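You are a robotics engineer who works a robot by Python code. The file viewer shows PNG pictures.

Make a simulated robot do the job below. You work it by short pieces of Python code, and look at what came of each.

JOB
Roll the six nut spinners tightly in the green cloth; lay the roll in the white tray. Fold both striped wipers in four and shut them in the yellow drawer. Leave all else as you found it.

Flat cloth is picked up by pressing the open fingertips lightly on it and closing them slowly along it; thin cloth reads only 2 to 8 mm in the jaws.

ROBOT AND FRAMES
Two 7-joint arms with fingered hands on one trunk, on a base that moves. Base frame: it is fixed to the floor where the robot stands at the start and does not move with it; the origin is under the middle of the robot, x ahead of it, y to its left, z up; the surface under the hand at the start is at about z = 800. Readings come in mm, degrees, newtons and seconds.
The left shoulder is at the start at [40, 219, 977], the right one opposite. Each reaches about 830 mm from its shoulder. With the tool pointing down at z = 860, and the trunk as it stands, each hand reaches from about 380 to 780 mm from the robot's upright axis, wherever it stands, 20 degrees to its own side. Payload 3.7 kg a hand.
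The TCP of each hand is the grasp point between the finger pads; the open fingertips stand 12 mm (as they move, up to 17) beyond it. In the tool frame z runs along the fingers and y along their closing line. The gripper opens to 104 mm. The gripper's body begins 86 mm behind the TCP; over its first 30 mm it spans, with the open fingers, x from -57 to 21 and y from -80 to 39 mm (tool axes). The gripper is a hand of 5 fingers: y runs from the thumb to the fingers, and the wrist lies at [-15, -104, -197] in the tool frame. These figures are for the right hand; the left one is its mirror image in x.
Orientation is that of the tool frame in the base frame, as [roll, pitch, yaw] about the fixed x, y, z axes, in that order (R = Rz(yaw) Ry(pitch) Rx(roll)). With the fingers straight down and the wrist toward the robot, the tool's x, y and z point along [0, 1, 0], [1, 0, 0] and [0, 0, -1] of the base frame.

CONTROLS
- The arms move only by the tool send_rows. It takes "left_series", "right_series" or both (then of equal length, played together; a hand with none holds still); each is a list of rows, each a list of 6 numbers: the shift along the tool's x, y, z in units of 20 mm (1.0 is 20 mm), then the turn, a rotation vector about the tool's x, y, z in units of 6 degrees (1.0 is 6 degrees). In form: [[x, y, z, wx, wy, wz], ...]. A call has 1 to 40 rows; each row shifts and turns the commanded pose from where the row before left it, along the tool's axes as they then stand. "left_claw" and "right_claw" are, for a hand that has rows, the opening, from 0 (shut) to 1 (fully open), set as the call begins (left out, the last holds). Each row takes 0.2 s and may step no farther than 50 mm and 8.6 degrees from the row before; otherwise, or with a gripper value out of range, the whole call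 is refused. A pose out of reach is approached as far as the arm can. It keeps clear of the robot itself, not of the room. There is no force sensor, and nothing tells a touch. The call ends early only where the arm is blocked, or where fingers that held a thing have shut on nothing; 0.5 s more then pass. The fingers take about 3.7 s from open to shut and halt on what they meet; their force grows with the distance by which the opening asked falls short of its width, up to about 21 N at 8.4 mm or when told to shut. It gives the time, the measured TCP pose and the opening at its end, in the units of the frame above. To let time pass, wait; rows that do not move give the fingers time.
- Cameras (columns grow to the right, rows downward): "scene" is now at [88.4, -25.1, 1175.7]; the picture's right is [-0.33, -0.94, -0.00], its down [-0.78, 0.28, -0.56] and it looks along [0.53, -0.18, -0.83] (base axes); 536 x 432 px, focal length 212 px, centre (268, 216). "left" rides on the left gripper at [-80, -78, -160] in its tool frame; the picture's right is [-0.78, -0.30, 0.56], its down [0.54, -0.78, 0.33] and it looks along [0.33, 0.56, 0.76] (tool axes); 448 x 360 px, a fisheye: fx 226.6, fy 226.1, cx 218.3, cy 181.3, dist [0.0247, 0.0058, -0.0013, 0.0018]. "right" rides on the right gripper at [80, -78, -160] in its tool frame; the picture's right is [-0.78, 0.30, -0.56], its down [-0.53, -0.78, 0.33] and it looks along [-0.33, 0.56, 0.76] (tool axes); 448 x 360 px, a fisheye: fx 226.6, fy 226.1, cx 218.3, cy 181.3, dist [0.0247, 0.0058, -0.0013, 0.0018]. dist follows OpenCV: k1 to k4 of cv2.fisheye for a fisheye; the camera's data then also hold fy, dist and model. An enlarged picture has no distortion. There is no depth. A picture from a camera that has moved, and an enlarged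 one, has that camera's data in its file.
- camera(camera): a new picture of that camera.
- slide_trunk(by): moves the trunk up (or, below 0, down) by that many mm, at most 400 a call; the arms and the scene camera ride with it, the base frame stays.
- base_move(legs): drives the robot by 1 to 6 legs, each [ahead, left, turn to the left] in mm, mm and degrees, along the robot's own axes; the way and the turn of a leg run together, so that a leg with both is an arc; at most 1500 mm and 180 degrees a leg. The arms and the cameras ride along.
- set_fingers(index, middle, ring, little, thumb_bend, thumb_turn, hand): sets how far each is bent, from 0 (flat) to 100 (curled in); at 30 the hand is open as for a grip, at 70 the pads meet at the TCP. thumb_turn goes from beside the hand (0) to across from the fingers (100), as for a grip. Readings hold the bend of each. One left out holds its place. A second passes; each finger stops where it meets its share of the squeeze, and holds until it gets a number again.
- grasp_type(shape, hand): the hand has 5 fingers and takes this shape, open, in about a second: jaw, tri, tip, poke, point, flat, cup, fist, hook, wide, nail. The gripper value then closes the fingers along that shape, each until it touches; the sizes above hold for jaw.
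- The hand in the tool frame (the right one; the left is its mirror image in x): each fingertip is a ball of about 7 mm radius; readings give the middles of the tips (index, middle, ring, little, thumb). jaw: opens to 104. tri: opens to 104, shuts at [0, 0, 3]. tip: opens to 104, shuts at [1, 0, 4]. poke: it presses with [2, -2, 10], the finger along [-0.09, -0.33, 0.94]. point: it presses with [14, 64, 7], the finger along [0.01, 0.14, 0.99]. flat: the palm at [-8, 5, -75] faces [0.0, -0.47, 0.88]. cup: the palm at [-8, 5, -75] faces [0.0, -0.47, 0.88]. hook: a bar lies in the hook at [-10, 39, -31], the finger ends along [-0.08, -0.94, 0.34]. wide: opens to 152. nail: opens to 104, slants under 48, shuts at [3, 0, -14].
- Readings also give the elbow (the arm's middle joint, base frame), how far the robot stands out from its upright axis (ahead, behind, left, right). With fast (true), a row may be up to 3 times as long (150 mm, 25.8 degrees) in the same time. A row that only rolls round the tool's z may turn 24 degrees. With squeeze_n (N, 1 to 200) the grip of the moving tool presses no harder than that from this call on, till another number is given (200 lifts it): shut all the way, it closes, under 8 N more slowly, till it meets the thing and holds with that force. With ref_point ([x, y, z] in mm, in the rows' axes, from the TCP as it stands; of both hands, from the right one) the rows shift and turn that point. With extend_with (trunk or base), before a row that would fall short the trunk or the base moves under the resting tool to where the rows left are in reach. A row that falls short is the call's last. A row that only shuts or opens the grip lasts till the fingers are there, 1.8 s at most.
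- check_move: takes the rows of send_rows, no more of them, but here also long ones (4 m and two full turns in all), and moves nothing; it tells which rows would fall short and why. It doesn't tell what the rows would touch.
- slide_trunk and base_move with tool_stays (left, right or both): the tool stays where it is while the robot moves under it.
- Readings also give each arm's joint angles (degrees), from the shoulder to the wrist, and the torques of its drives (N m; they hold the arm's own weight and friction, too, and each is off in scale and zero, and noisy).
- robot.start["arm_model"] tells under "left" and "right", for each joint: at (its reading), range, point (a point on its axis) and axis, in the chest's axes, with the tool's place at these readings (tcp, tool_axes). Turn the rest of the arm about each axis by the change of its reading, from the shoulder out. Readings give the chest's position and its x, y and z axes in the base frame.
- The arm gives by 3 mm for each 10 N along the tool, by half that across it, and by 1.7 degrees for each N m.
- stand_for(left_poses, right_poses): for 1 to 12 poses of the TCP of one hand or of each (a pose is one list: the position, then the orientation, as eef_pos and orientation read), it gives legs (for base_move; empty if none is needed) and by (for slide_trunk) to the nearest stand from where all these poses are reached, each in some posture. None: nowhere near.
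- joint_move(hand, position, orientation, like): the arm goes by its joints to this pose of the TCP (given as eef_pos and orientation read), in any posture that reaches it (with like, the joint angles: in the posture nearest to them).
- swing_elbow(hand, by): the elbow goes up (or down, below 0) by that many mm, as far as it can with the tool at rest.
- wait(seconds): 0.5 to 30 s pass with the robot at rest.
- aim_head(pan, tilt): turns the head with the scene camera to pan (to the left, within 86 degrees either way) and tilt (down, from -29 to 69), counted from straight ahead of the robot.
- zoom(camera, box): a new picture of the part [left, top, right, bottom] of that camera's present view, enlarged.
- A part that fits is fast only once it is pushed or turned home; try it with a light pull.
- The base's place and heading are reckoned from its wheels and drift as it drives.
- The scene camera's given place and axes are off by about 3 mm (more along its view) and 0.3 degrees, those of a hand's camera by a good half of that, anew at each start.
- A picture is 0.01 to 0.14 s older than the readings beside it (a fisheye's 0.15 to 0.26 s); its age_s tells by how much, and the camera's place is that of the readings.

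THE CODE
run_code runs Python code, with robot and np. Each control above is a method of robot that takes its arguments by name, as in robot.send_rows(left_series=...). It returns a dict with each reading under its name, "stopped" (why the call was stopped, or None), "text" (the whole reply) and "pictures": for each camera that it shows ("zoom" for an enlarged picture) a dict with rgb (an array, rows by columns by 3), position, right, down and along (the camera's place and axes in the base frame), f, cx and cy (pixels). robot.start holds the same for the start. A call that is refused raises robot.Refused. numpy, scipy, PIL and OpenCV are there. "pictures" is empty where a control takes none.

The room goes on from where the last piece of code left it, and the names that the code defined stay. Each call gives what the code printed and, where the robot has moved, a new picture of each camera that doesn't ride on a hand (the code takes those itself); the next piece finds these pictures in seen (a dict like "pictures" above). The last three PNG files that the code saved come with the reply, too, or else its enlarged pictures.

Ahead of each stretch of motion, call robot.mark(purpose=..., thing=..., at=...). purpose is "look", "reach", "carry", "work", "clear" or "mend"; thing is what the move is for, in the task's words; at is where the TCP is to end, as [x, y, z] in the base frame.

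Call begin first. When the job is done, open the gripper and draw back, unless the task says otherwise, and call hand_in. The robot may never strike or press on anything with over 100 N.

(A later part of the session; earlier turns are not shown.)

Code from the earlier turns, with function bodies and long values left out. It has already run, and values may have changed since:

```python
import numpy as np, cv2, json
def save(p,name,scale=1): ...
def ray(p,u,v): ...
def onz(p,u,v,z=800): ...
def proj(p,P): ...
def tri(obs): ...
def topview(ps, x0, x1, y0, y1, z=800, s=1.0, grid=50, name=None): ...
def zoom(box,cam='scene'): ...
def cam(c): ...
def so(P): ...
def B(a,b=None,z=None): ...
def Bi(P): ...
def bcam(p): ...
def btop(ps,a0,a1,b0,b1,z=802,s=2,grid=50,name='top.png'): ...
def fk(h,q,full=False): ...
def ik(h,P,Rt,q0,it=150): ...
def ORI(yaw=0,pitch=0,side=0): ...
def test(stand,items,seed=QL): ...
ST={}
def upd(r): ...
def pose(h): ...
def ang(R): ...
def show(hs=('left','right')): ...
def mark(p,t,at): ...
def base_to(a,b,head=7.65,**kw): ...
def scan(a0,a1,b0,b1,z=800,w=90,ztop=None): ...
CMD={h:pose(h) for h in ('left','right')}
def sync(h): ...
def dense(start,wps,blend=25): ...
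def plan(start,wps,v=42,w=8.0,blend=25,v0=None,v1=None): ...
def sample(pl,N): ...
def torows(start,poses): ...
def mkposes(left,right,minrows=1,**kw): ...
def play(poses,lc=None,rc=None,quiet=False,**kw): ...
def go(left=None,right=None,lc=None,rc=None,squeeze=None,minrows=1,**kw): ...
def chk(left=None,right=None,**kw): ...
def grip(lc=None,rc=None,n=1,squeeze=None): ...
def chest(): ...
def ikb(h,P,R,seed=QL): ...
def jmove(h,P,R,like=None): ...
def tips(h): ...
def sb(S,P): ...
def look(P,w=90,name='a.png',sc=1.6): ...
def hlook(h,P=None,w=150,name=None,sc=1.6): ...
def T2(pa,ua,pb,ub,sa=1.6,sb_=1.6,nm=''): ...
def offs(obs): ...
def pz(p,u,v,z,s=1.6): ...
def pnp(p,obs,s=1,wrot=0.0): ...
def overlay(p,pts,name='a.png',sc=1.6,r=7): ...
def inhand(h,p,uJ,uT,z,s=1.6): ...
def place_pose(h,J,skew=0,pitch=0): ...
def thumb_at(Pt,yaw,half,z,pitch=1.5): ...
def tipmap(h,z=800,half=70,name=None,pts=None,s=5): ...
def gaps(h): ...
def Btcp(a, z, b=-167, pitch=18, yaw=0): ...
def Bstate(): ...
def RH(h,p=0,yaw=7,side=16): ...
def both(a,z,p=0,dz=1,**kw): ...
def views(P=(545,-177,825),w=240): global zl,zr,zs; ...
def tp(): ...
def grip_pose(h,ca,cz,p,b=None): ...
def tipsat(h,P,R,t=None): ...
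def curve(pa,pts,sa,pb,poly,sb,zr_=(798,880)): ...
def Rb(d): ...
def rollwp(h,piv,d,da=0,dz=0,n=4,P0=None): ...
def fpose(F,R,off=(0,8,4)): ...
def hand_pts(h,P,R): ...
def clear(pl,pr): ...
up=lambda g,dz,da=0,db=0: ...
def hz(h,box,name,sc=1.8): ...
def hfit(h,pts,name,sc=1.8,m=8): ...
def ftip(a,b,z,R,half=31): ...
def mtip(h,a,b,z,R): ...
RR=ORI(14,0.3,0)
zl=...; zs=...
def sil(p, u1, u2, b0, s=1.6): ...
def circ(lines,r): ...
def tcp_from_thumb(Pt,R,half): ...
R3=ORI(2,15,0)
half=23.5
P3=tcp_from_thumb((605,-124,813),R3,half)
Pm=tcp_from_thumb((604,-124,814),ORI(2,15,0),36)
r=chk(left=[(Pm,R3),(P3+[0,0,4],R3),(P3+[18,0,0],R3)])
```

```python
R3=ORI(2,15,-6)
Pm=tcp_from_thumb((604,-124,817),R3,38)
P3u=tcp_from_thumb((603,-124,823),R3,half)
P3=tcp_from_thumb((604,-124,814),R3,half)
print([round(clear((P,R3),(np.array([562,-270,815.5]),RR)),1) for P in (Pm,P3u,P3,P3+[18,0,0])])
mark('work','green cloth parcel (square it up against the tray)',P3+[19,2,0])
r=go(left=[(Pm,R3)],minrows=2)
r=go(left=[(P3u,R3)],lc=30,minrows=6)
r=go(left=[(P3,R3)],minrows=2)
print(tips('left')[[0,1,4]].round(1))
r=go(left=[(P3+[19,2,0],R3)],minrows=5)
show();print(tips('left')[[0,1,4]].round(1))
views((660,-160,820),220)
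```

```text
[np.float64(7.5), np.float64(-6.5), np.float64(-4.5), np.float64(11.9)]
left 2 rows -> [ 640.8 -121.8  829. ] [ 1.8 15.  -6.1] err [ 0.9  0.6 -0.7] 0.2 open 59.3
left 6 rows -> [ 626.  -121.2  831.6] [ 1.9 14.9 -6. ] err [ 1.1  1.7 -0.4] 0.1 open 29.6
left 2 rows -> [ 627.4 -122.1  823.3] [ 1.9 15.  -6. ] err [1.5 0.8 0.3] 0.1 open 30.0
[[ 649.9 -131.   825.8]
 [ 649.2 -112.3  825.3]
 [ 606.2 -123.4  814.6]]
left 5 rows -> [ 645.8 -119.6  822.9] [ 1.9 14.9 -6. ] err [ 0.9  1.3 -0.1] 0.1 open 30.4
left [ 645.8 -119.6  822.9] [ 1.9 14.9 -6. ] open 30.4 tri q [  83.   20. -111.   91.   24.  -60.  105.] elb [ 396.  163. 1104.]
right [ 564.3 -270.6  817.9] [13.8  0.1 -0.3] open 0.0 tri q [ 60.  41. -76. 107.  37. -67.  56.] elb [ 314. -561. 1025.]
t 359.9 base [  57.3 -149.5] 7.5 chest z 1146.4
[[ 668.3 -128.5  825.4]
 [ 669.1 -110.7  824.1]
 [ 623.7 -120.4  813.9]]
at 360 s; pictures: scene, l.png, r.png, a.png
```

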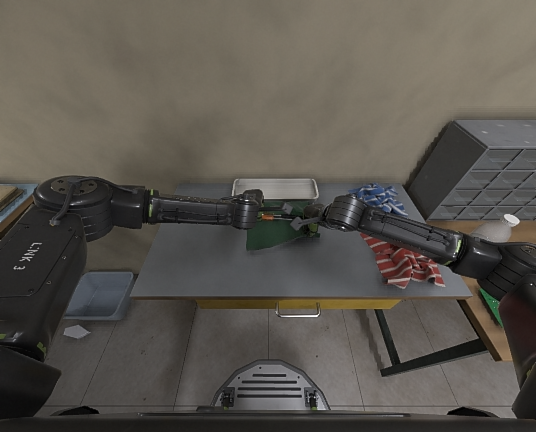

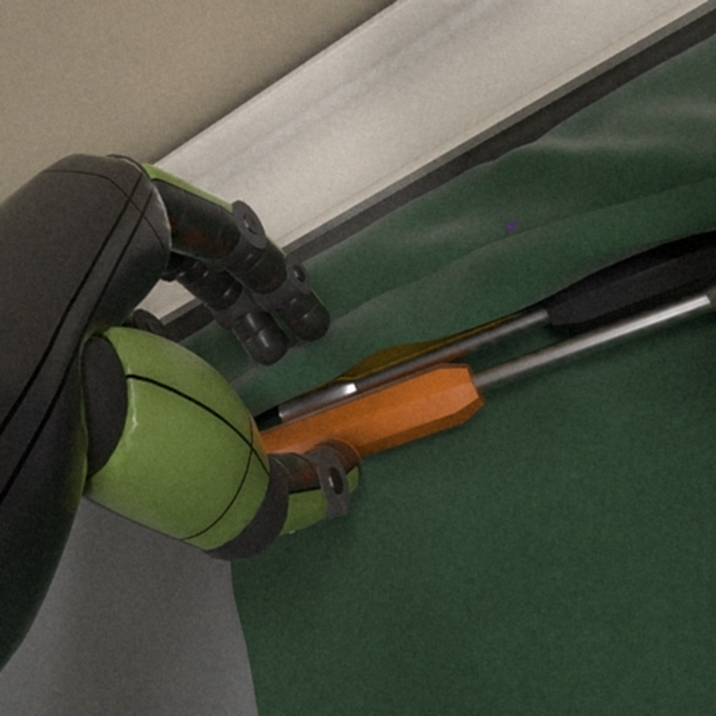

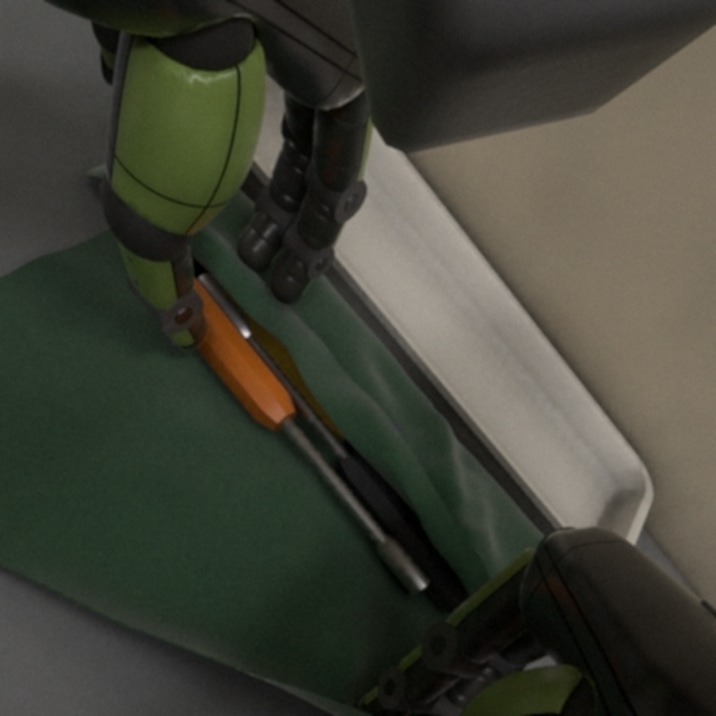

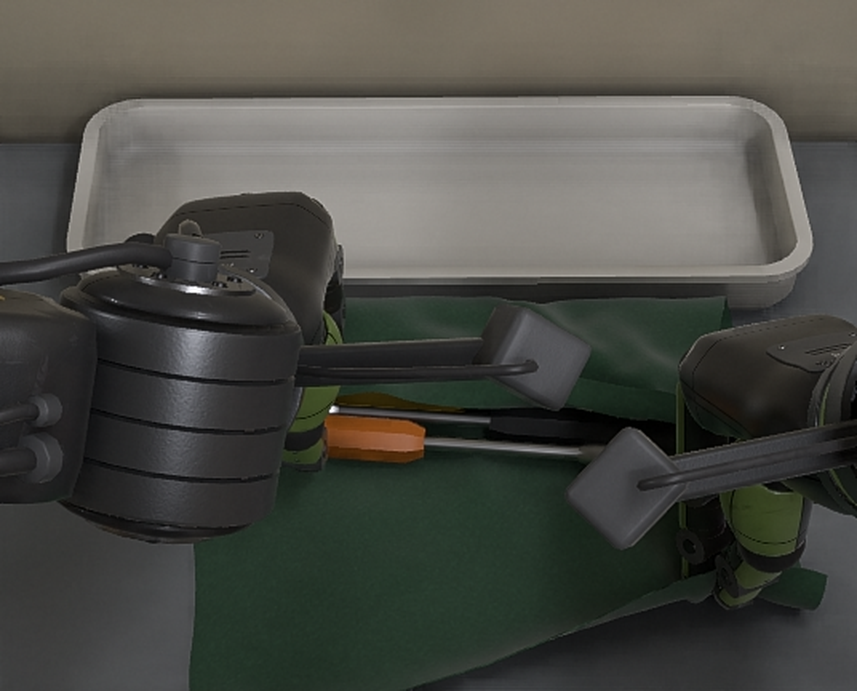

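```python
for side in (0,10,16,22):
  for yawr in (14,7):
    Rr=ORI(yawr,0.3,side)
    print(side,yawr,[round(clear((np.array(P),ORI(y,0,0)),(np.array([562,-266,817]),Rr)),1) for P,y in [((540,-115,810),0),((540,-115,810),8),((540,-115,810),-8),((560,-115,810),0),((580,-118,850),0)]])
am=robot.start['arm_model']
print([j['range'] for j in am['left']['joints']] if 'joints' in am['left'] else am['left'].keys())
import inspect
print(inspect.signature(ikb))
for h,b,s in (('left',-128,-1),('right',-240,1)):
  for p in (20,30,40):
    R=ORI(7*s,p,16*s)
    print(h,p,ikb(h,(680,b,830),R,None) if False else '')
```

```text
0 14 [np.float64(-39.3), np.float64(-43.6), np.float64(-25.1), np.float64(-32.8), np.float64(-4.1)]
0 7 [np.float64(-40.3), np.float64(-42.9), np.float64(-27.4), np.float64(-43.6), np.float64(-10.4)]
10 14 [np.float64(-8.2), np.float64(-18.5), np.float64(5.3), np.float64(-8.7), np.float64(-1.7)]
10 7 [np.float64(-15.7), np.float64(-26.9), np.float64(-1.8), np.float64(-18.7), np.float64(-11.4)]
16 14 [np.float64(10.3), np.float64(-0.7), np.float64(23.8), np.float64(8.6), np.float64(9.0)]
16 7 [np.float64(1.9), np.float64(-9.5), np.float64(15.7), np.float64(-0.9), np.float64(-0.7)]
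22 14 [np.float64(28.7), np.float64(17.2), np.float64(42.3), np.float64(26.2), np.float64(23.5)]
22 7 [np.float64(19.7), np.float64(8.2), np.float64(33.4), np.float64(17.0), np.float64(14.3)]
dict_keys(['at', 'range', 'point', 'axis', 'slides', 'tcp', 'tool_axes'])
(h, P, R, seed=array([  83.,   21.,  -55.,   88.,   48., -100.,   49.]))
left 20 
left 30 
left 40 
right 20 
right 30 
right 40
at 360 s; pictures: none, as the robot has not moved
```

```python
print(am['left']['range'],am['right']['range'])
ql=np.array([83,20,-111,91,24,-60,105.]); qr=np.array([60,41,-76,107,37,-67,56.])
for h,b,s,q in (('left',-128,-1,ql),('right',-240,1,qr)):
  for p in (0,20,30,40):
    R=ORI(7*s,p,16*s)
    try: print(h,p,ikb(h,np.array((680,b,830.)),R,q))
    except Exception as e: print(e)
print([k for k in ST.keys()])
```

```text
[[-66.0, 170.0], [-23.0, 147.0], [-147.0, 147.0], [2.0, 144.0], [-164.0, 164.0], [-115.0, 115.0], [-172.0, 172.0]] [[-66.0, 170.0], [-23.0, 147.0], [-147.0, 147.0], [2.0, 144.0], [-164.0, 164.0], [-115.0, 115.0], [-172.0, 172.0]]
left 0 (array([ 70.26218394,  20.45341487, -81.71509767,  71.03894516,
        52.79450724, -49.22826762,  56.37611312]), np.float64(2.468530703454867e-13), np.float64(43.45341487492112))
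left 20 (array([ 60.46416403,  25.97363758, -79.12768044,  83.92101044,
        16.39003962, -41.50086783,  76.66937806]), np.float64(7.553599057566088e-14), np.float64(48.973637576829134))
left 30 (array([ 53.38997527,  26.62191085, -75.47118176,  86.12192949,
        -4.09832205, -38.52879409,  85.55334423]), np.float64(4.2544570487476883e-13), np.float64(49.621910846632474))
left 40 (array([ 45.4706398 ,  25.72198896, -70.2752599 ,  85.55185153,
       -26.50498848, -34.8539603 ,  95.20127055]), np.float64(2.7919690911476465e-13), np.float64(48.721988964833294))
right 0 (array([ 61.50894002,  28.1933682 , -66.61068117,  74.9418677 ,
        52.48635035, -53.07167035,  43.14157001]), np.float64(3.201973887516792e-13), np.float64(51.193368200793685))
right 20 (array([ 50.35333027,  33.47593253, -63.52152551,  87.23285472,
        23.76313584, -38.57286884,  58.37340924]), np.float64(1.386736517652361e-13), np.float64(56.47593252719335))
right 30 (array([ 43.01979748,  33.54405738, -59.52070577,  89.29030366,
         4.90611057, -31.71903799,  67.24171039]), np.float64(2.004412214696594e-13), np.float64(54.70969634464279))
right 40 (array([ 33.71814888,  30.70699282, -51.44740105,  88.63705288,
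       -16.59614632, -23.96711221,  75.61444346]), np.float64(3.730507306700374e-13), np.float64(53.70699281709619))
['stopped', 'time_s', 'left_eef_pos', 'left_orientation', 'left_opening', 'left_shape', 'left_bend', 'left_fingertips', 'left_joint angles', 'left_joint torques', 'left_elbow', 'right_eef_pos', 'right_orientation', 'right_opening', 'right_shape', 'right_bend', 'right_fingertips', 'right_joint angles', 'right_joint torques', 'right_elbow', 'trunk travel left (down, up)', 'robot x, y, heading', 'stands out', 'chest position', 'chest axes', 'head pan, tilt', 'arm_model', "left joints allow a turn about the tool's z of", "right joints allow a turn about the tool's z of"]
at 360 s; pictures: none, as the robot has not moved
```

```python
RR=ORI(14,0.3,17); RL=ORI(0,0,0)
mark('reach','green cloth (near-left edge)',(530,-116,835))
r=go(left=[((641,-120,848),R3),((620,-112,856),ORI(0,8,-6)),((560,-108,852),ORI(-4,0,-2)),((532,-114,836),RL)],
     right=[((562,-270,819),ORI(14,0.3,8)),((562,-272,821),RR),((562,-272,821),RR),((562,-270,821),RR)],lc=44,minrows=7)
show()
views((590,-160,810),330)
```

```text
left 7 rows -> [ 534.1 -112.7  835.7] [0.  0.3 0.1] err [ 2.1  1.3 -0.3] 0.3 open 44.5
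right 7 rows -> [ 565.5 -271.1  823.9] [13.7  0.2 16.9] err [ 3.5 -1.1  2.9] 0.3 open 0.0
left [ 534.1 -112.7  835.7] [0.  0.3 0.1] open 44.5 tri q [  91.   22. -112.  109.   44.  -72.  102.] elb [ 396.  174. 1142.]
right [ 565.5 -271.1  823.9] [13.7  0.2 16.9] open 0.0 tri q [ 56.  47. -71. 104.  51. -51.  51.] elb [ 287. -587. 1024.]
t 362.0 base [  57.3 -149.5] 7.5 chest z 1145.5
at 362 s; pictures: scene, l.png, r.png, a.png
```

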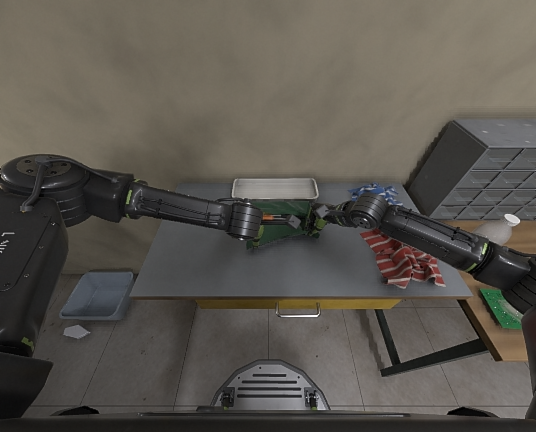

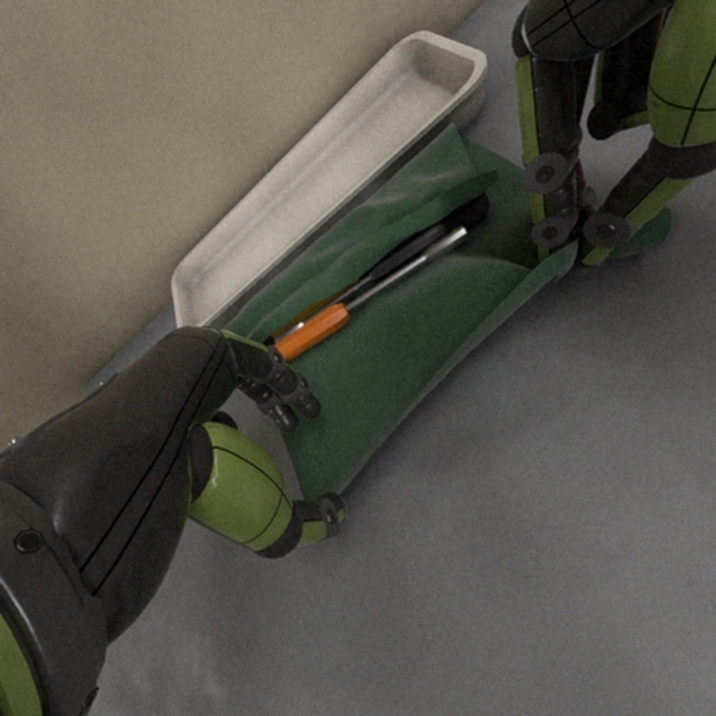

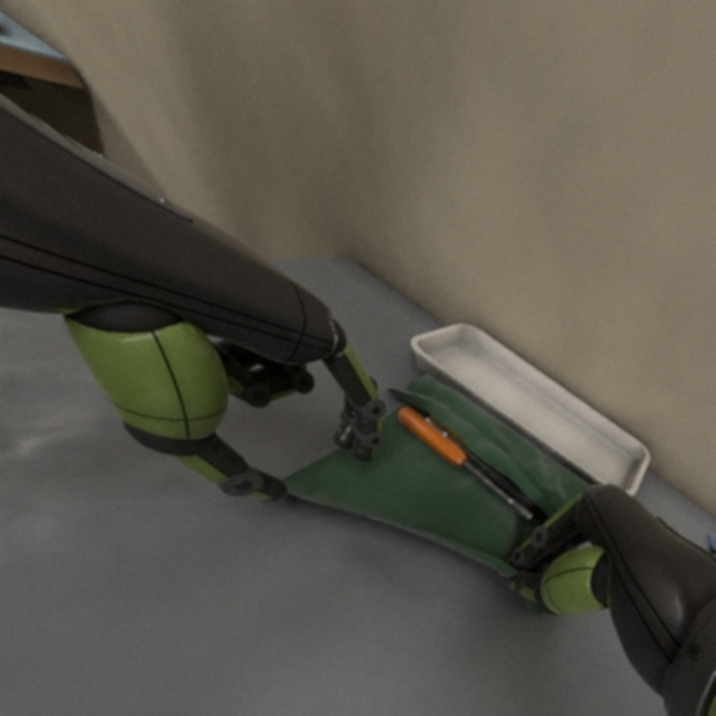

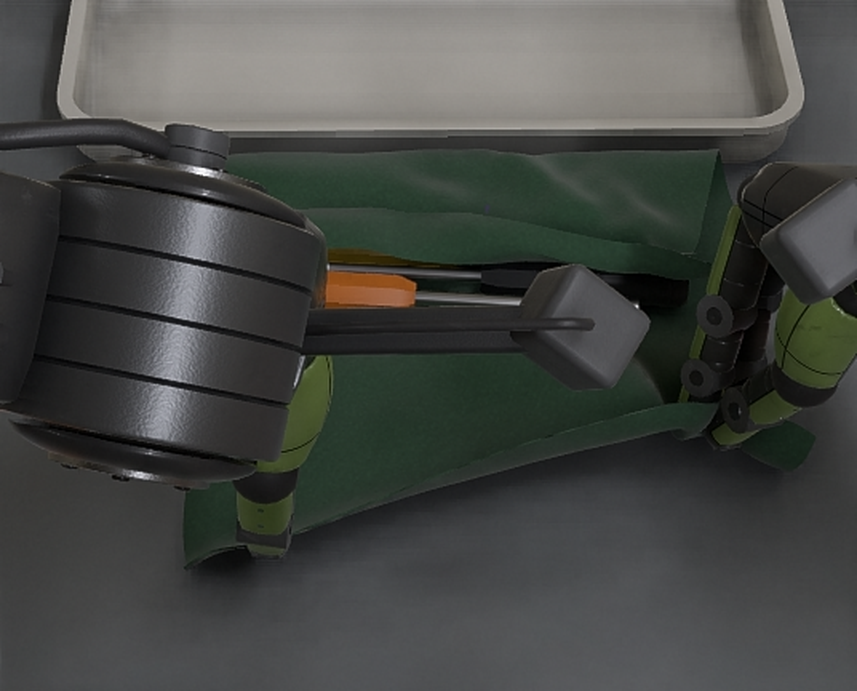

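```python
for u in [(190,568),(245,546),(295,532),(400,497),(500,474),(600,448),(680,428),(797,470),(812,440)]:
    print('near',pz(zs,*u,803).round(0),pz(zs,*u,812).round(0))
print('left edge',pz(zs,184,500,802),pz(zs,184,555,802))
print('black end',pz(zs,688,292,811),'flap right',pz(zs,700,275,812),pz(zs,718,150,818))
views((530,-115,808),110)
```

```text
near [512. -84. 803.] [506. -85. 812.]
near [ 521. -104.  803.] [ 515. -104.  812.]
near [ 527. -121.  803.] [ 521. -122.  812.]
near [ 542. -160.  803.] [ 536. -159.  812.]
near [ 553. -197.  803.] [ 546. -196.  812.]
near [ 565. -235.  803.] [ 558. -234.  812.]
near [ 574. -266.  803.] [ 567. -264.  812.]
near [ 554. -308.  803.] [ 548. -305.  812.]
near [ 568. -315.  803.] [ 562. -313.  812.]
left edge [541.61950665 -80.08009577 802.        ] [517.72073941 -81.70259995 802.        ]
black end [ 635.61373341 -275.45678044  811.        ] flap right [ 643.8233181  -281.10590122  812.        ] [ 709.48281526 -295.88995374  818.        ]
at 362 s; pictures: l.png, r.png, a.png
```

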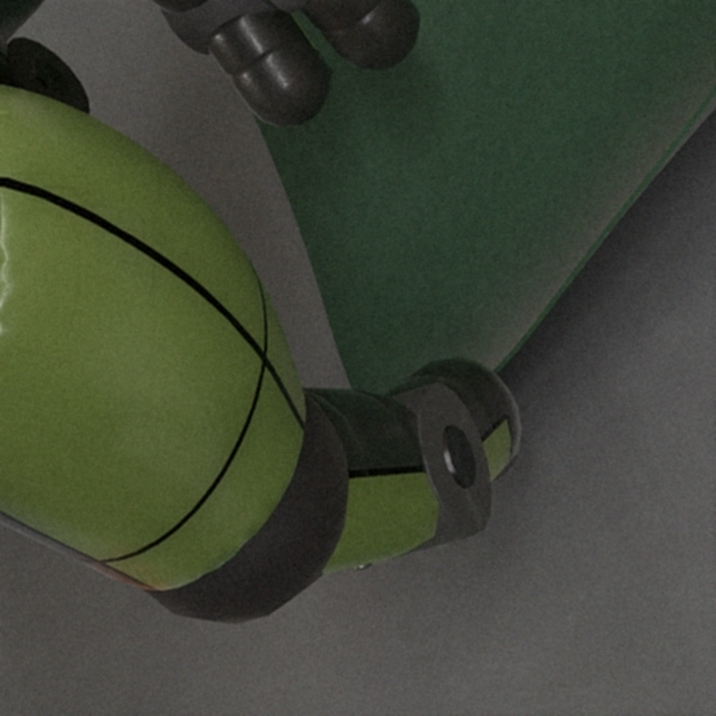

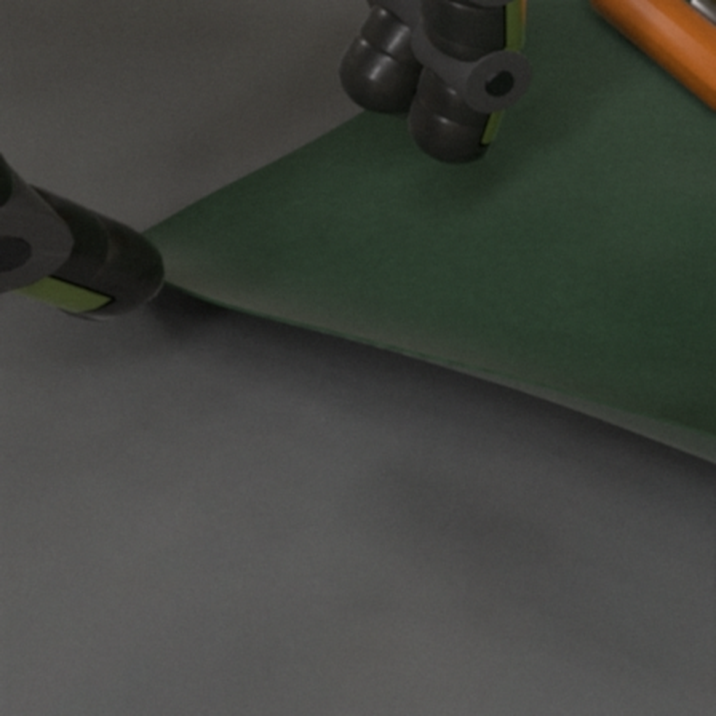

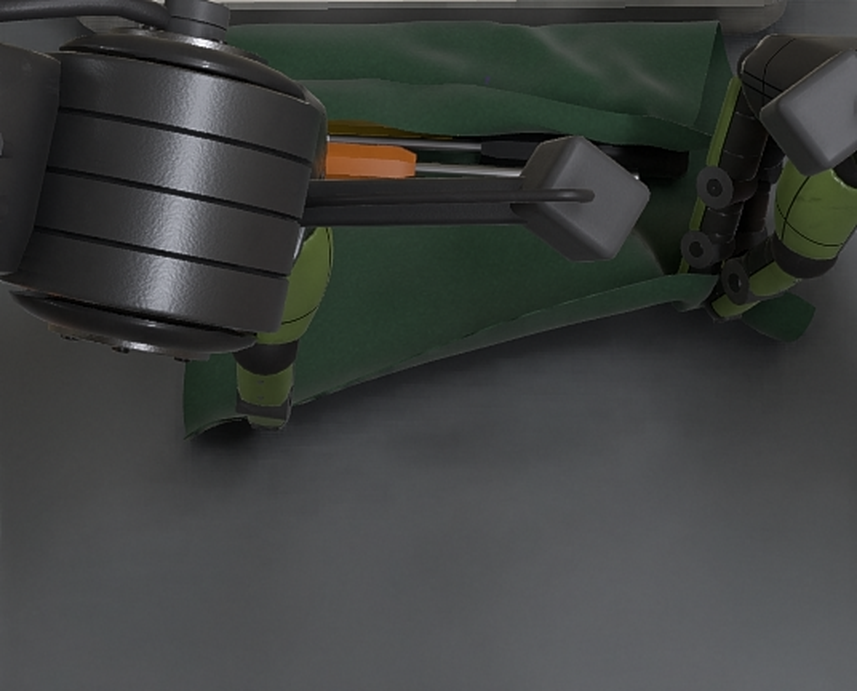

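```python
RL=ORI(4,0,0)
print(clear((np.array([513,-117,809.]),RL),(np.array([562,-270,821]),RR)),clear((np.array([533,-116,809.]),RL),(np.array([562,-270,821]),RR)))
mark('reach','green cloth (near-left edge)',(532,-116,809))
r=go(left=[((514,-117,830),RL),((512,-117,809),RL)],lc=32,minrows=4)
print(tips('left')[[0,1,4]].round(1))
r=go(left=[((532,-116,809),RL)],lc=0,squeeze=18,minrows=7)
print(gaps('left'))
mark('work','green cloth (lift the near edge)',(545,-116,835))
r=go(left=[((545,-116,835),RL)],right=[((572,-264,833),RR)],minrows=4)
show();print(gaps('left'),gaps('right'))
views((610,-180,815),300)
```

```text
20.5060741615206 13.59998988128315
left 4 rows -> [ 513.8 -116.5  810.8] [ 3.9  0.2 -0.1] err [1.8 0.5 1.8] 0.3 open 30.0
[[ 536.7 -123.7  807.7]
 [ 536.  -106.2  806.9]
 [ 491.7 -118.5  807.4]]
left 7 rows -> [ 535.2 -115.5  811.4] [ 3.9  0.2 -0.1] err [3.2 0.5 2.4] 0.3 open 0.0
(array([ 9.7, 13. ]), [[-5.0, 0.6, 3.6], [8.6, 2.2, 4.8], [0.1, -7.6, 3.9]])
left 4 rows -> [ 547.2 -115.2  834.5] [3.8 0.1 0.1] err [ 2.2  0.8 -0.5] 0.2 open 0.0
right 4 rows -> [ 574.8 -264.7  835.4] [13.7  0.2 16.8] err [ 2.8 -0.7  2.4] 0.4 open 0.0
left [ 547.2 -115.2  834.5] [3.8 0.1 0.1] open 0.0 tri q [  90.   20. -111.  105.   45.  -74.  102.] elb [ 398.  165. 1137.]
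right [ 574.8 -264.7  835.4] [13.7  0.2 16.8] open 0.0 tri q [ 58.  46. -71. 103.  52. -52.  50.] elb [ 296. -582. 1027.]
t 366.6 base [  57.4 -149.5] 7.5 chest z 1146.6
(array([ 9.1, 12.2]), [[-7.7, -0.8, 3.4], [9.3, -0.2, 3.4], [-0.9, -6.7, 4.8]]) (array([11.2, 12.1]), [[11.0, -0.2, 2.9], [-9.9, -0.8, 3.9], [1.1, -5.5, 2.4]])
at 367 s; pictures: scene, l.png, r.png, a.png
```

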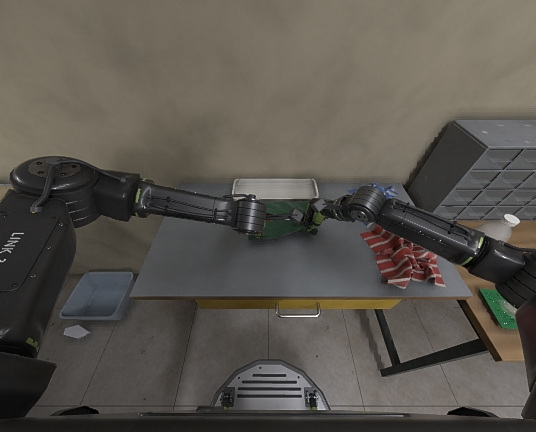

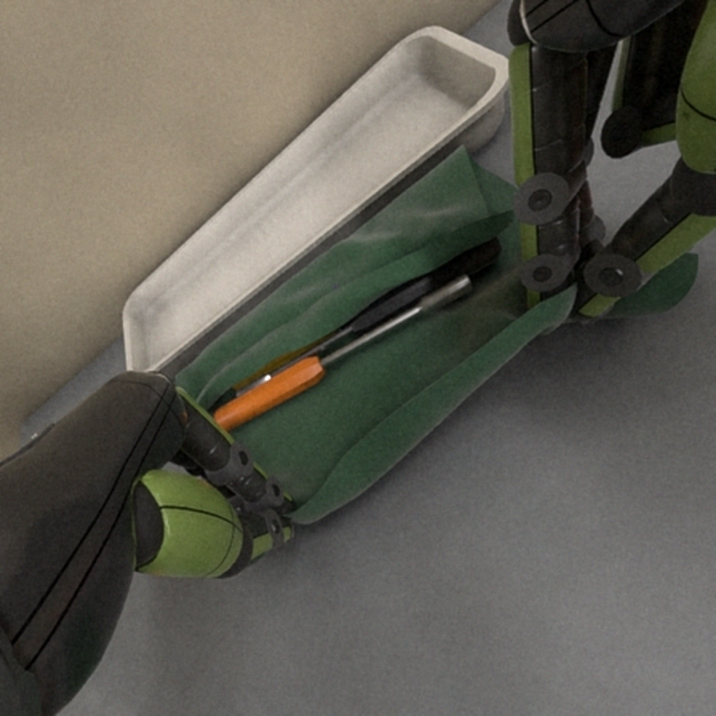

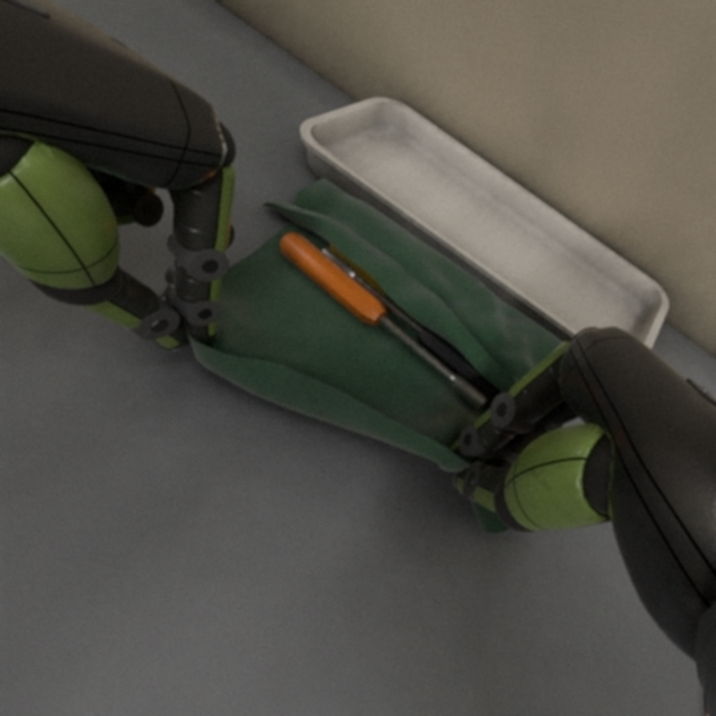

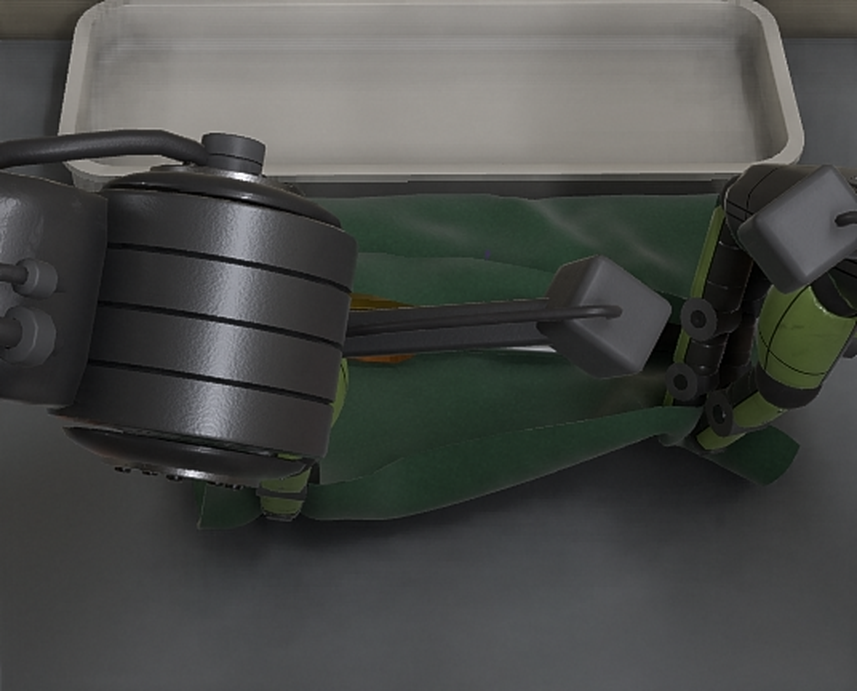

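```python
for sl,sr in [(-16,8),(-20,6),(-12,8),(-16,12)]:
    Rl=ORI(-6,0,sl);Rr=ORI(6,0,sr)
    print(sl,sr,[round(clear((np.array([a,-114,817.]),Rl),(np.array([a-2,-240,815.]),Rr)),1) for a in (615,645)], round(clear((np.array([600,-114,828.]),ORI(-4,0,sl*.8)),(np.array([600,-248,826.]),ORI(9,0,sr+3))),1))
    print(tipsat('left',np.array([645,-114,817.]),Rl)[[0,1,4]].round(1).tolist(), tipsat('right',np.array([643,-240,813.]),Rr)[[0,1,4]].round(1).tolist())
```

```text
-16 8 [np.float64(-0.1), np.float64(-0.1)] 8.0
Traceback (most recent call last):
  File "code174", line 4, in <module>
    print(tipsat('left',np.array([645,-114,817.]),Rl)[[0,1,4]].round(1).tolist(), tipsat('right',np.array([643,-240,813.]),Rr)[[0,1,4]].round(1).tolist())
          ~~~~~~~~~~~~~~~~~~~~~~~~~~~~~~~~~~~~~~~~~~~^^^^^^^^^
IndexError: index 4 is out of bounds for axis 0 with size 3
at 367 s; pictures: none, as the robot has not moved
```

```python
for sl,sr in [(-16,10),(-18,8),(-16,12)]:
    Rl=ORI(-7,0,sl);Rr=ORI(7,0,sr)
    print(sl,sr,[round(clear((np.array([a,-114,817.]),Rl),(np.array([a-2,-240,815.]),Rr)),1) for a in (615,645)], round(clear((np.array([600,-114,828.]),ORI(-4,0,sl*.8)),(np.array([600,-248,826.]),ORI(9,0,sr+3))),1))
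    print(np.array(tipsat('left',np.array([645,-114,817.]),Rl)).round(1).tolist(), np.array(tipsat('right',np.array([643,-240,813.]),Rr)).round(1).tolist())
```

```text
-16 10 [np.float64(8.3), np.float64(8.3)] 13.8
[[643.2, -122.2, 815.9], [645.8, -106.0, 811.2], [638.1, -115.4, 812.6]] [[641.4, -228.8, 812.1], [643.3, -249.1, 807.4], [637.4, -239.2, 810.8]]
-18 8 [np.float64(9.0), np.float64(9.0)] 12.9
[[643.2, -122.2, 816.1], [645.8, -106.2, 810.9], [638.1, -115.5, 812.7]] [[641.4, -228.8, 811.7], [643.3, -249.3, 807.8], [637.4, -239.3, 810.8]]
-16 12 [np.float64(14.1), np.float64(14.1)] 19.8
[[643.2, -122.2, 815.9], [645.8, -106.0, 811.2], [638.1, -115.4, 812.6]] [[641.4, -228.7, 812.5], [643.3, -248.9, 807.1], [637.3, -239.1, 810.9]]
at 367 s; pictures: none, as the robot has not moved
```

```python
RLs=ORI(-7,0,-17);RRs=ORI(7,0,10)
mark('work','nut spinners (push together in the cloth)',(634,-112,817))
r=go(left=[((590,-113,830),ORI(-4,0,-13)),((610,-112,817),RLs),((634,-112,817),RLs)],
     right=[((594,-246,828),ORI(9,0,13)),((607,-236,813),RRs),((632,-236,812.5),RRs)],minrows=8)
show();print(gaps('left'),gaps('right'))
views((665,-180,815),260)
```

```text
left 8 rows -> [ 635.2 -110.7  819.1] [ -6.9   0.1 -17.1] err [1.2 1.3 2.1] 0.2 open 0.0
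right 8 rows -> [ 633.4 -236.9  816.4] [ 6.6 -0.   9.7] err [ 1.4 -0.9  3.9] 0.5 open 0.0
left [ 635.2 -110.7  819.1] [ -6.9   0.1 -17.1] open 0.0 tri q [  86.   27. -111.   85.   53.  -36.   81.] elb [ 385.  196. 1119.]
right [ 633.4 -236.9  816.4] [ 6.6 -0.   9.7] open 0.0 tri q [ 61.  32. -72.  88.  42. -59.  55.] elb [ 341. -518. 1016.]
t 368.7 base [  57.2 -149.4] 7.5 chest z 1147.1
(array([11.6, 10.9]), [[-9.2, -0.1, 3.1], [8.1, -1.4, 3.9], [-0.6, -7.9, 3.4]]) (array([12.2, 10.9]), [[11.8, 0.2, 3.9], [-8.9, -1.3, 3.6], [1.1, -5.5, 2.4]])
at 369 s; pictures: scene, l.png, r.png, a.png
```

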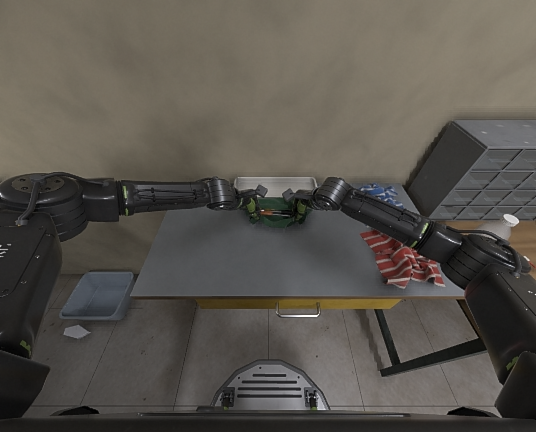

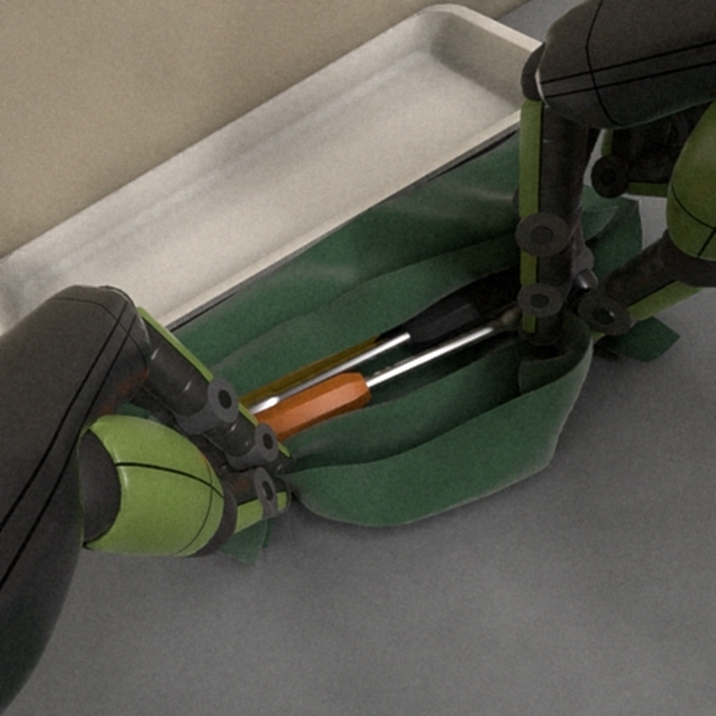

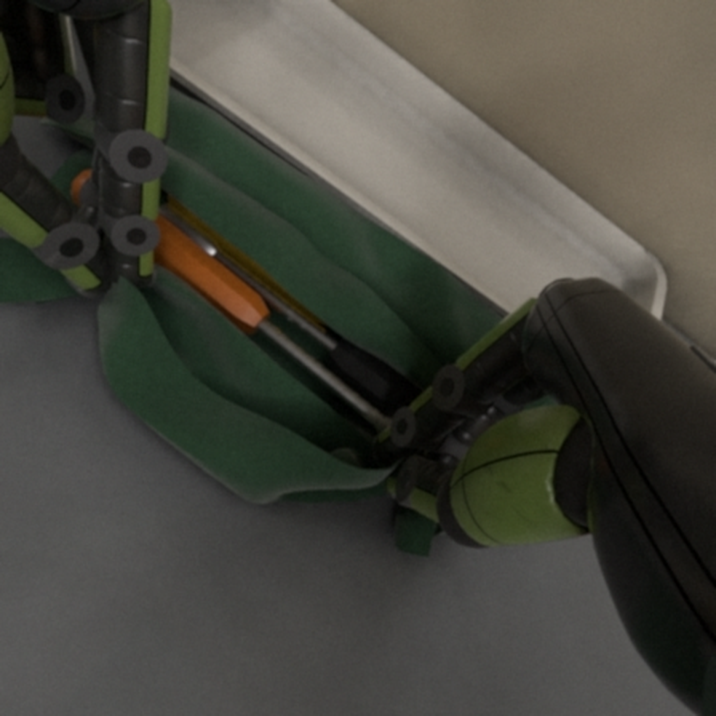

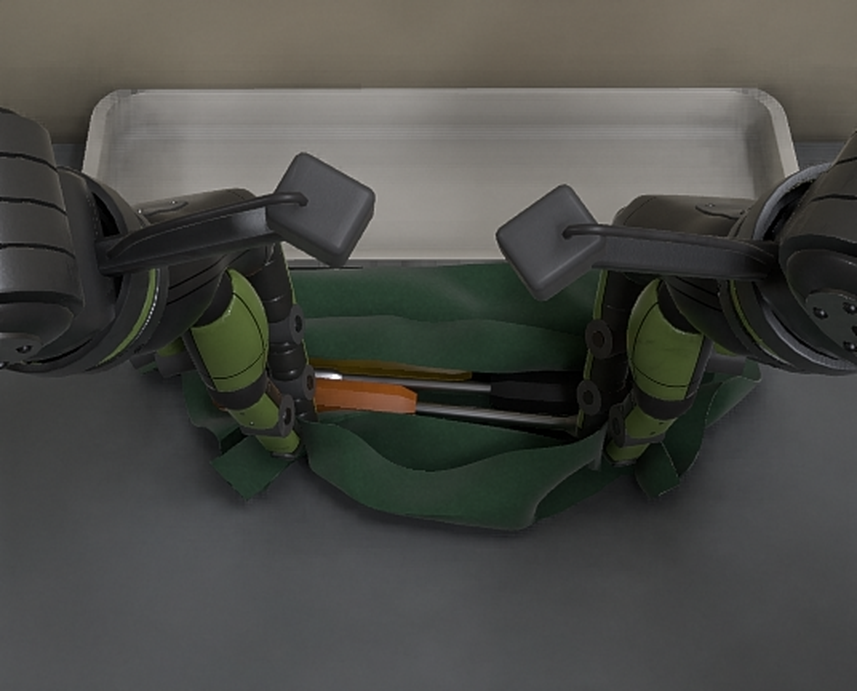

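```python
for u in [(120,88),(430,88),(760,88)]: print('far rim',pz(zs,*u,835).round(0))
for u in [(380,259),(480,260)]: print('near rim',pz(zs,*u,835).round(0),pz(zs,*u,845).round(0))
print('orange',pz(zs,415,400,811).round(0),'socket',pz(zs,570,420,808).round(0),'black',pz(zs,495,388,812).round(0),'crease',pz(zs,450,368,822).round(0))
views((740,-175,825),380)
look((740,-175,825),200,'a.png')
```

```text
far rim [831. -29. 835.]
far rim [ 831. -172.  835.]
far rim [ 831. -325.  835.]
near rim [ 715. -149.  835.] [ 705. -149.  845.]
near rim [ 715. -191.  835.] [ 704. -190.  845.]
orange [ 657. -163.  811.] socket [ 649. -226.  808.] black [ 663. -196.  812.] crease [ 665. -177.  822.]
at 370 s; pictures: l.png, r.png, a.png
```

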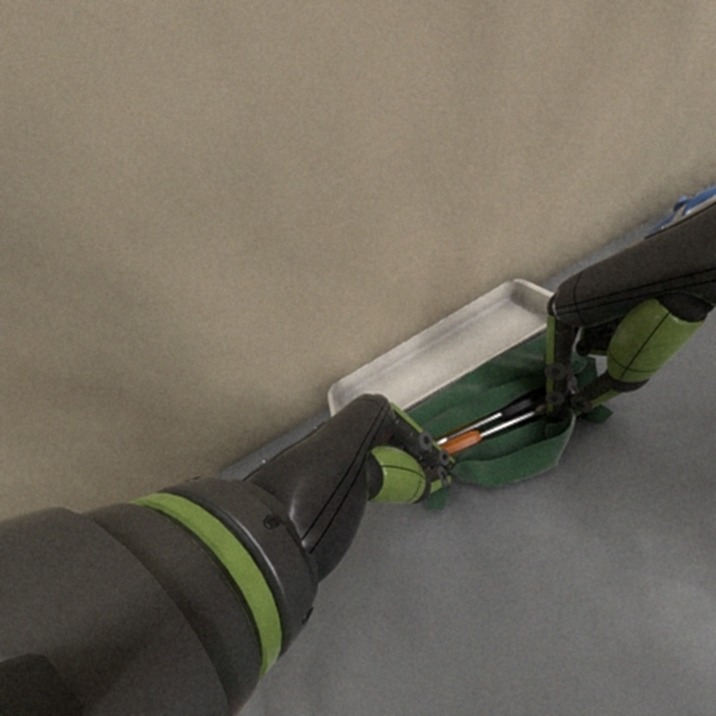

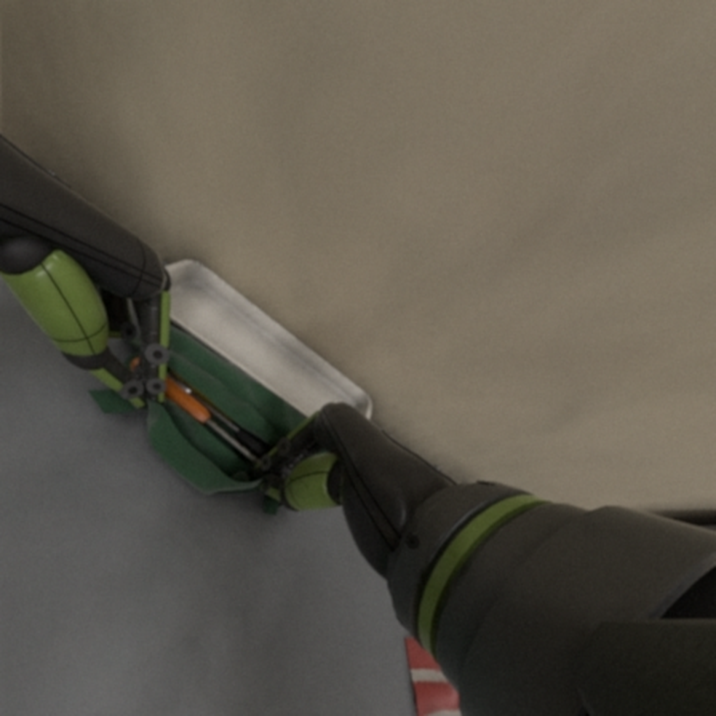

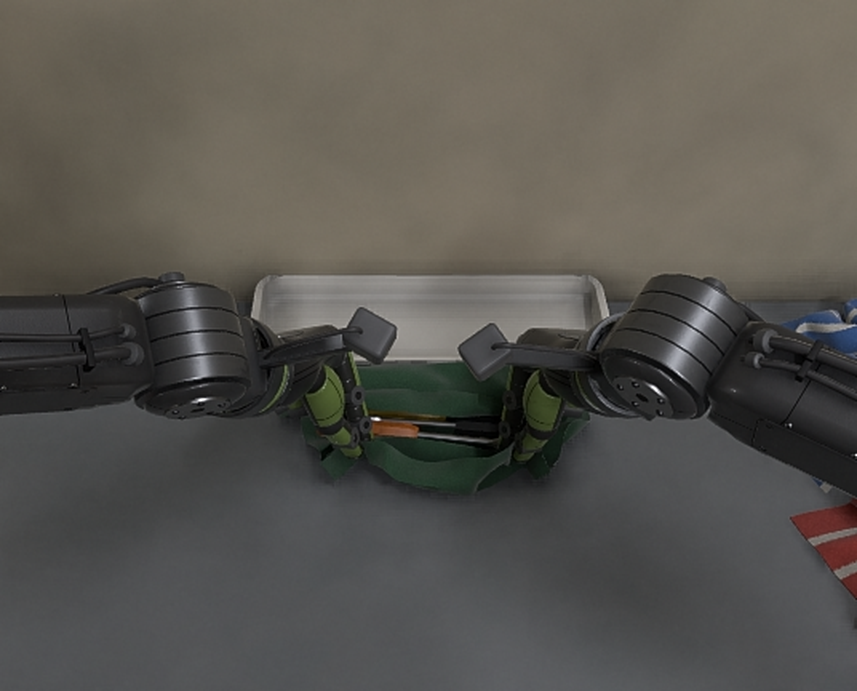

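```python
mark('work','nut spinners (push together in the cloth)',(648,-112,817))
r=go(left=[((641,-112,817),RLs)],right=[((641,-236,812.5),RRs)],minrows=3)
e=pose('left')[0]-CMD['left'][0] if False else None
print(gaps('left'),gaps('right'))
r=go(left=[((648,-112,817),RLs)],right=[((649,-236,812.5),RRs)],minrows=3)
show();print(gaps('left'),gaps('right'))
views((675,-180,815),220)
```

```text
left 3 rows -> [ 641.2 -111.4  819.5] [ -6.9   0.4 -17.2] err [0.2 0.6 2.5] 0.4 open 0.0
right 3 rows -> [ 641.  -236.   819.9] [6.6 0.3 9.8] err [-0.  -0.   7.4] 0.5 open 0.0
(array([10.2, 12.8]), [[-11.3, -1.6, 3.0], [10.3, -4.5, 0.9], [-2.0, -5.6, 4.1]]) (array([12.3, 11.1]), [[10.9, 0.5, 2.3], [-9.0, -3.1, 3.2], [1.3, -7.2, 3.1]])
left 3 rows -> [ 646.3 -111.1  820.9] [ -6.8   0.4 -17.2] err [-1.7  0.9  3.9] 0.5 open 0.0
right 3 rows -> [ 646.5 -234.5  821.8] [ 6.6 -0.   9.8] err [-2.5  1.5  9.3] 0.4 open 0.0
left [ 646.3 -111.1  820.9] [ -6.8   0.4 -17.2] open 0.0 tri q [  86.   25. -111.   81.   56.  -35.   78.] elb [ 389.  189. 1118.]
right [ 646.5 -234.5  821.8] [ 6.6 -0.   9.8] open 0.0 tri q [ 63.  30. -74.  84.  45. -58.  54.] elb [ 350. -509. 1023.]
t 372.0 base [  57.2 -149.4] 7.5 chest z 1146.9
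(array([10.2, 12.5]), [[-11.3, -1.6, 3.0], [10.1, -4.8, 1.2], [-2.0, -5.6, 4.1]]) (array([11.6, 12.6]), [[10.9, 0.5, 2.3], [-9.9, -4.8, 1.0], [2.3, -7.2, 3.3]])
at 373 s; pictures: scene, l.png, r.png, a.png
```

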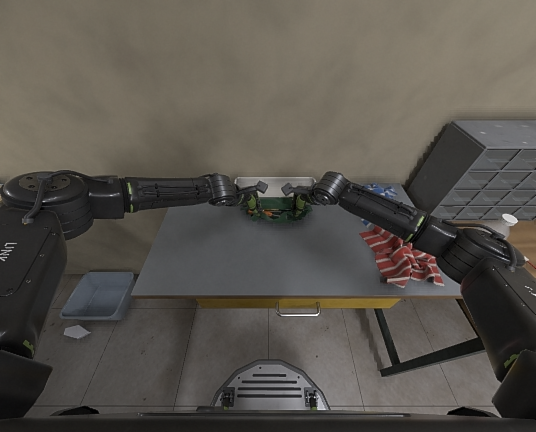

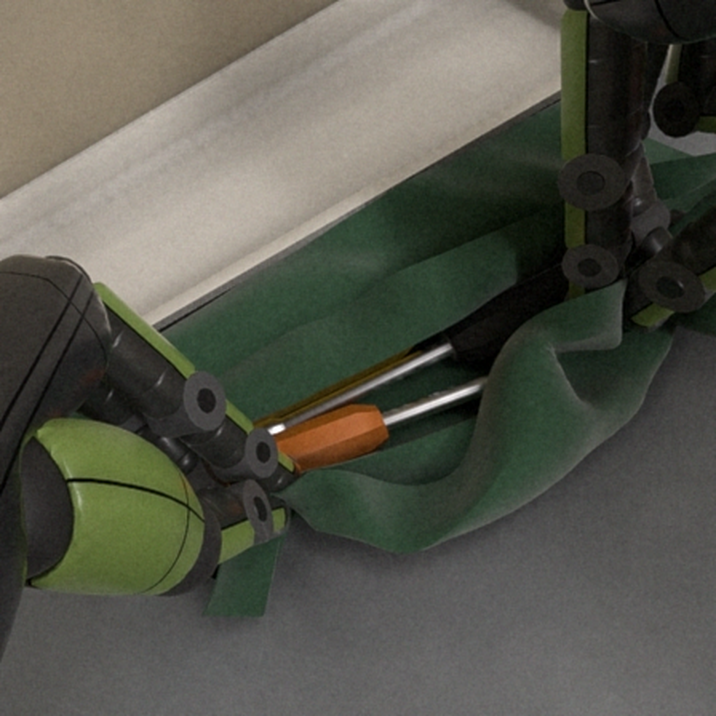

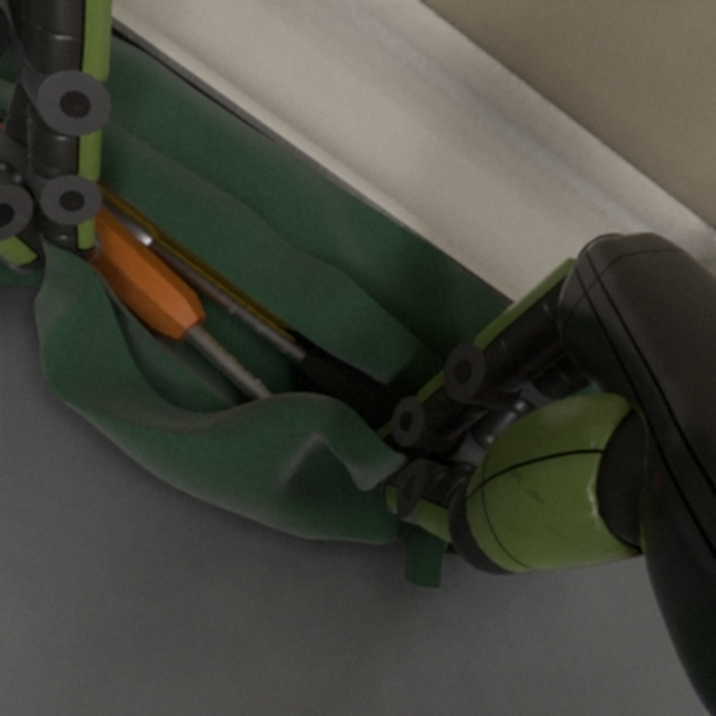

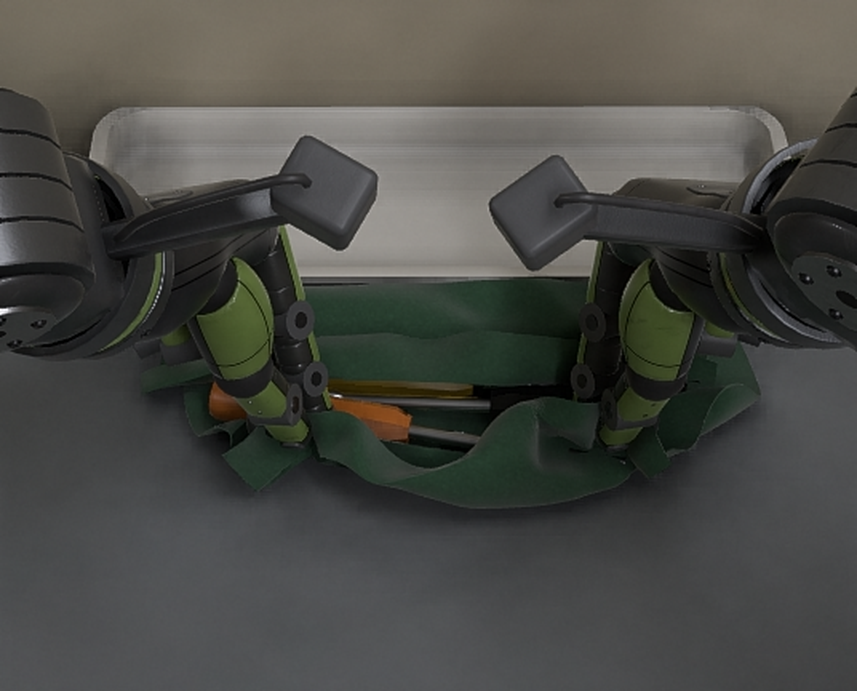

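```python
mark('work','green cloth (lift the near part as a sling)',(640,-112,885))
RRs=ORI(7,0,13)
r=go(left=[((639,-112,832),RLs),((636,-110,862),RLs),((640,-110,888),RLs)],
     right=[((643,-237,834),RRs),((637,-244,852),RRs),((634,-250,864),RRs)],minrows=7)
show();print(gaps('left'),gaps('right'))
views((675,-180,825),260)
```

```text
left 7 rows -> [ 641.7 -108.7  887.2] [ -6.9   0.2 -17. ] err [ 1.7  1.3 -0.8] 0.2 open 0.0
right 7 rows -> [ 636.5 -250.3  866.5] [ 6.8  0.  12.7] err [ 2.5 -0.3  2.5] 0.3 open 0.0
left [ 641.7 -108.7  887.2] [ -6.9   0.2 -17. ] open 0.0 tri q [  94.   29. -109.   89.   63.  -41.   76.] elb [ 383.  206. 1159.]
right [ 636.5 -250.3  866.5] [ 6.8  0.  12.7] open 0.0 tri q [ 65.  36. -70.  92.  50. -61.  53.] elb [ 341. -537. 1040.]
t 375.4 base [  57.3 -149.5] 7.5 chest z 1147.1
(array([10.9, 13.2]), [[-11.3, 5.0, 4.9], [9.5, -4.6, -0.4], [-3.1, -1.7, 2.4]]) (array([11.6, 12.7]), [[10.9, 0.5, 2.3], [-9.7, -4.3, 0.5], [2.3, -7.2, 3.3]])
at 376 s; pictures: scene, l.png, r.png, a.png
```

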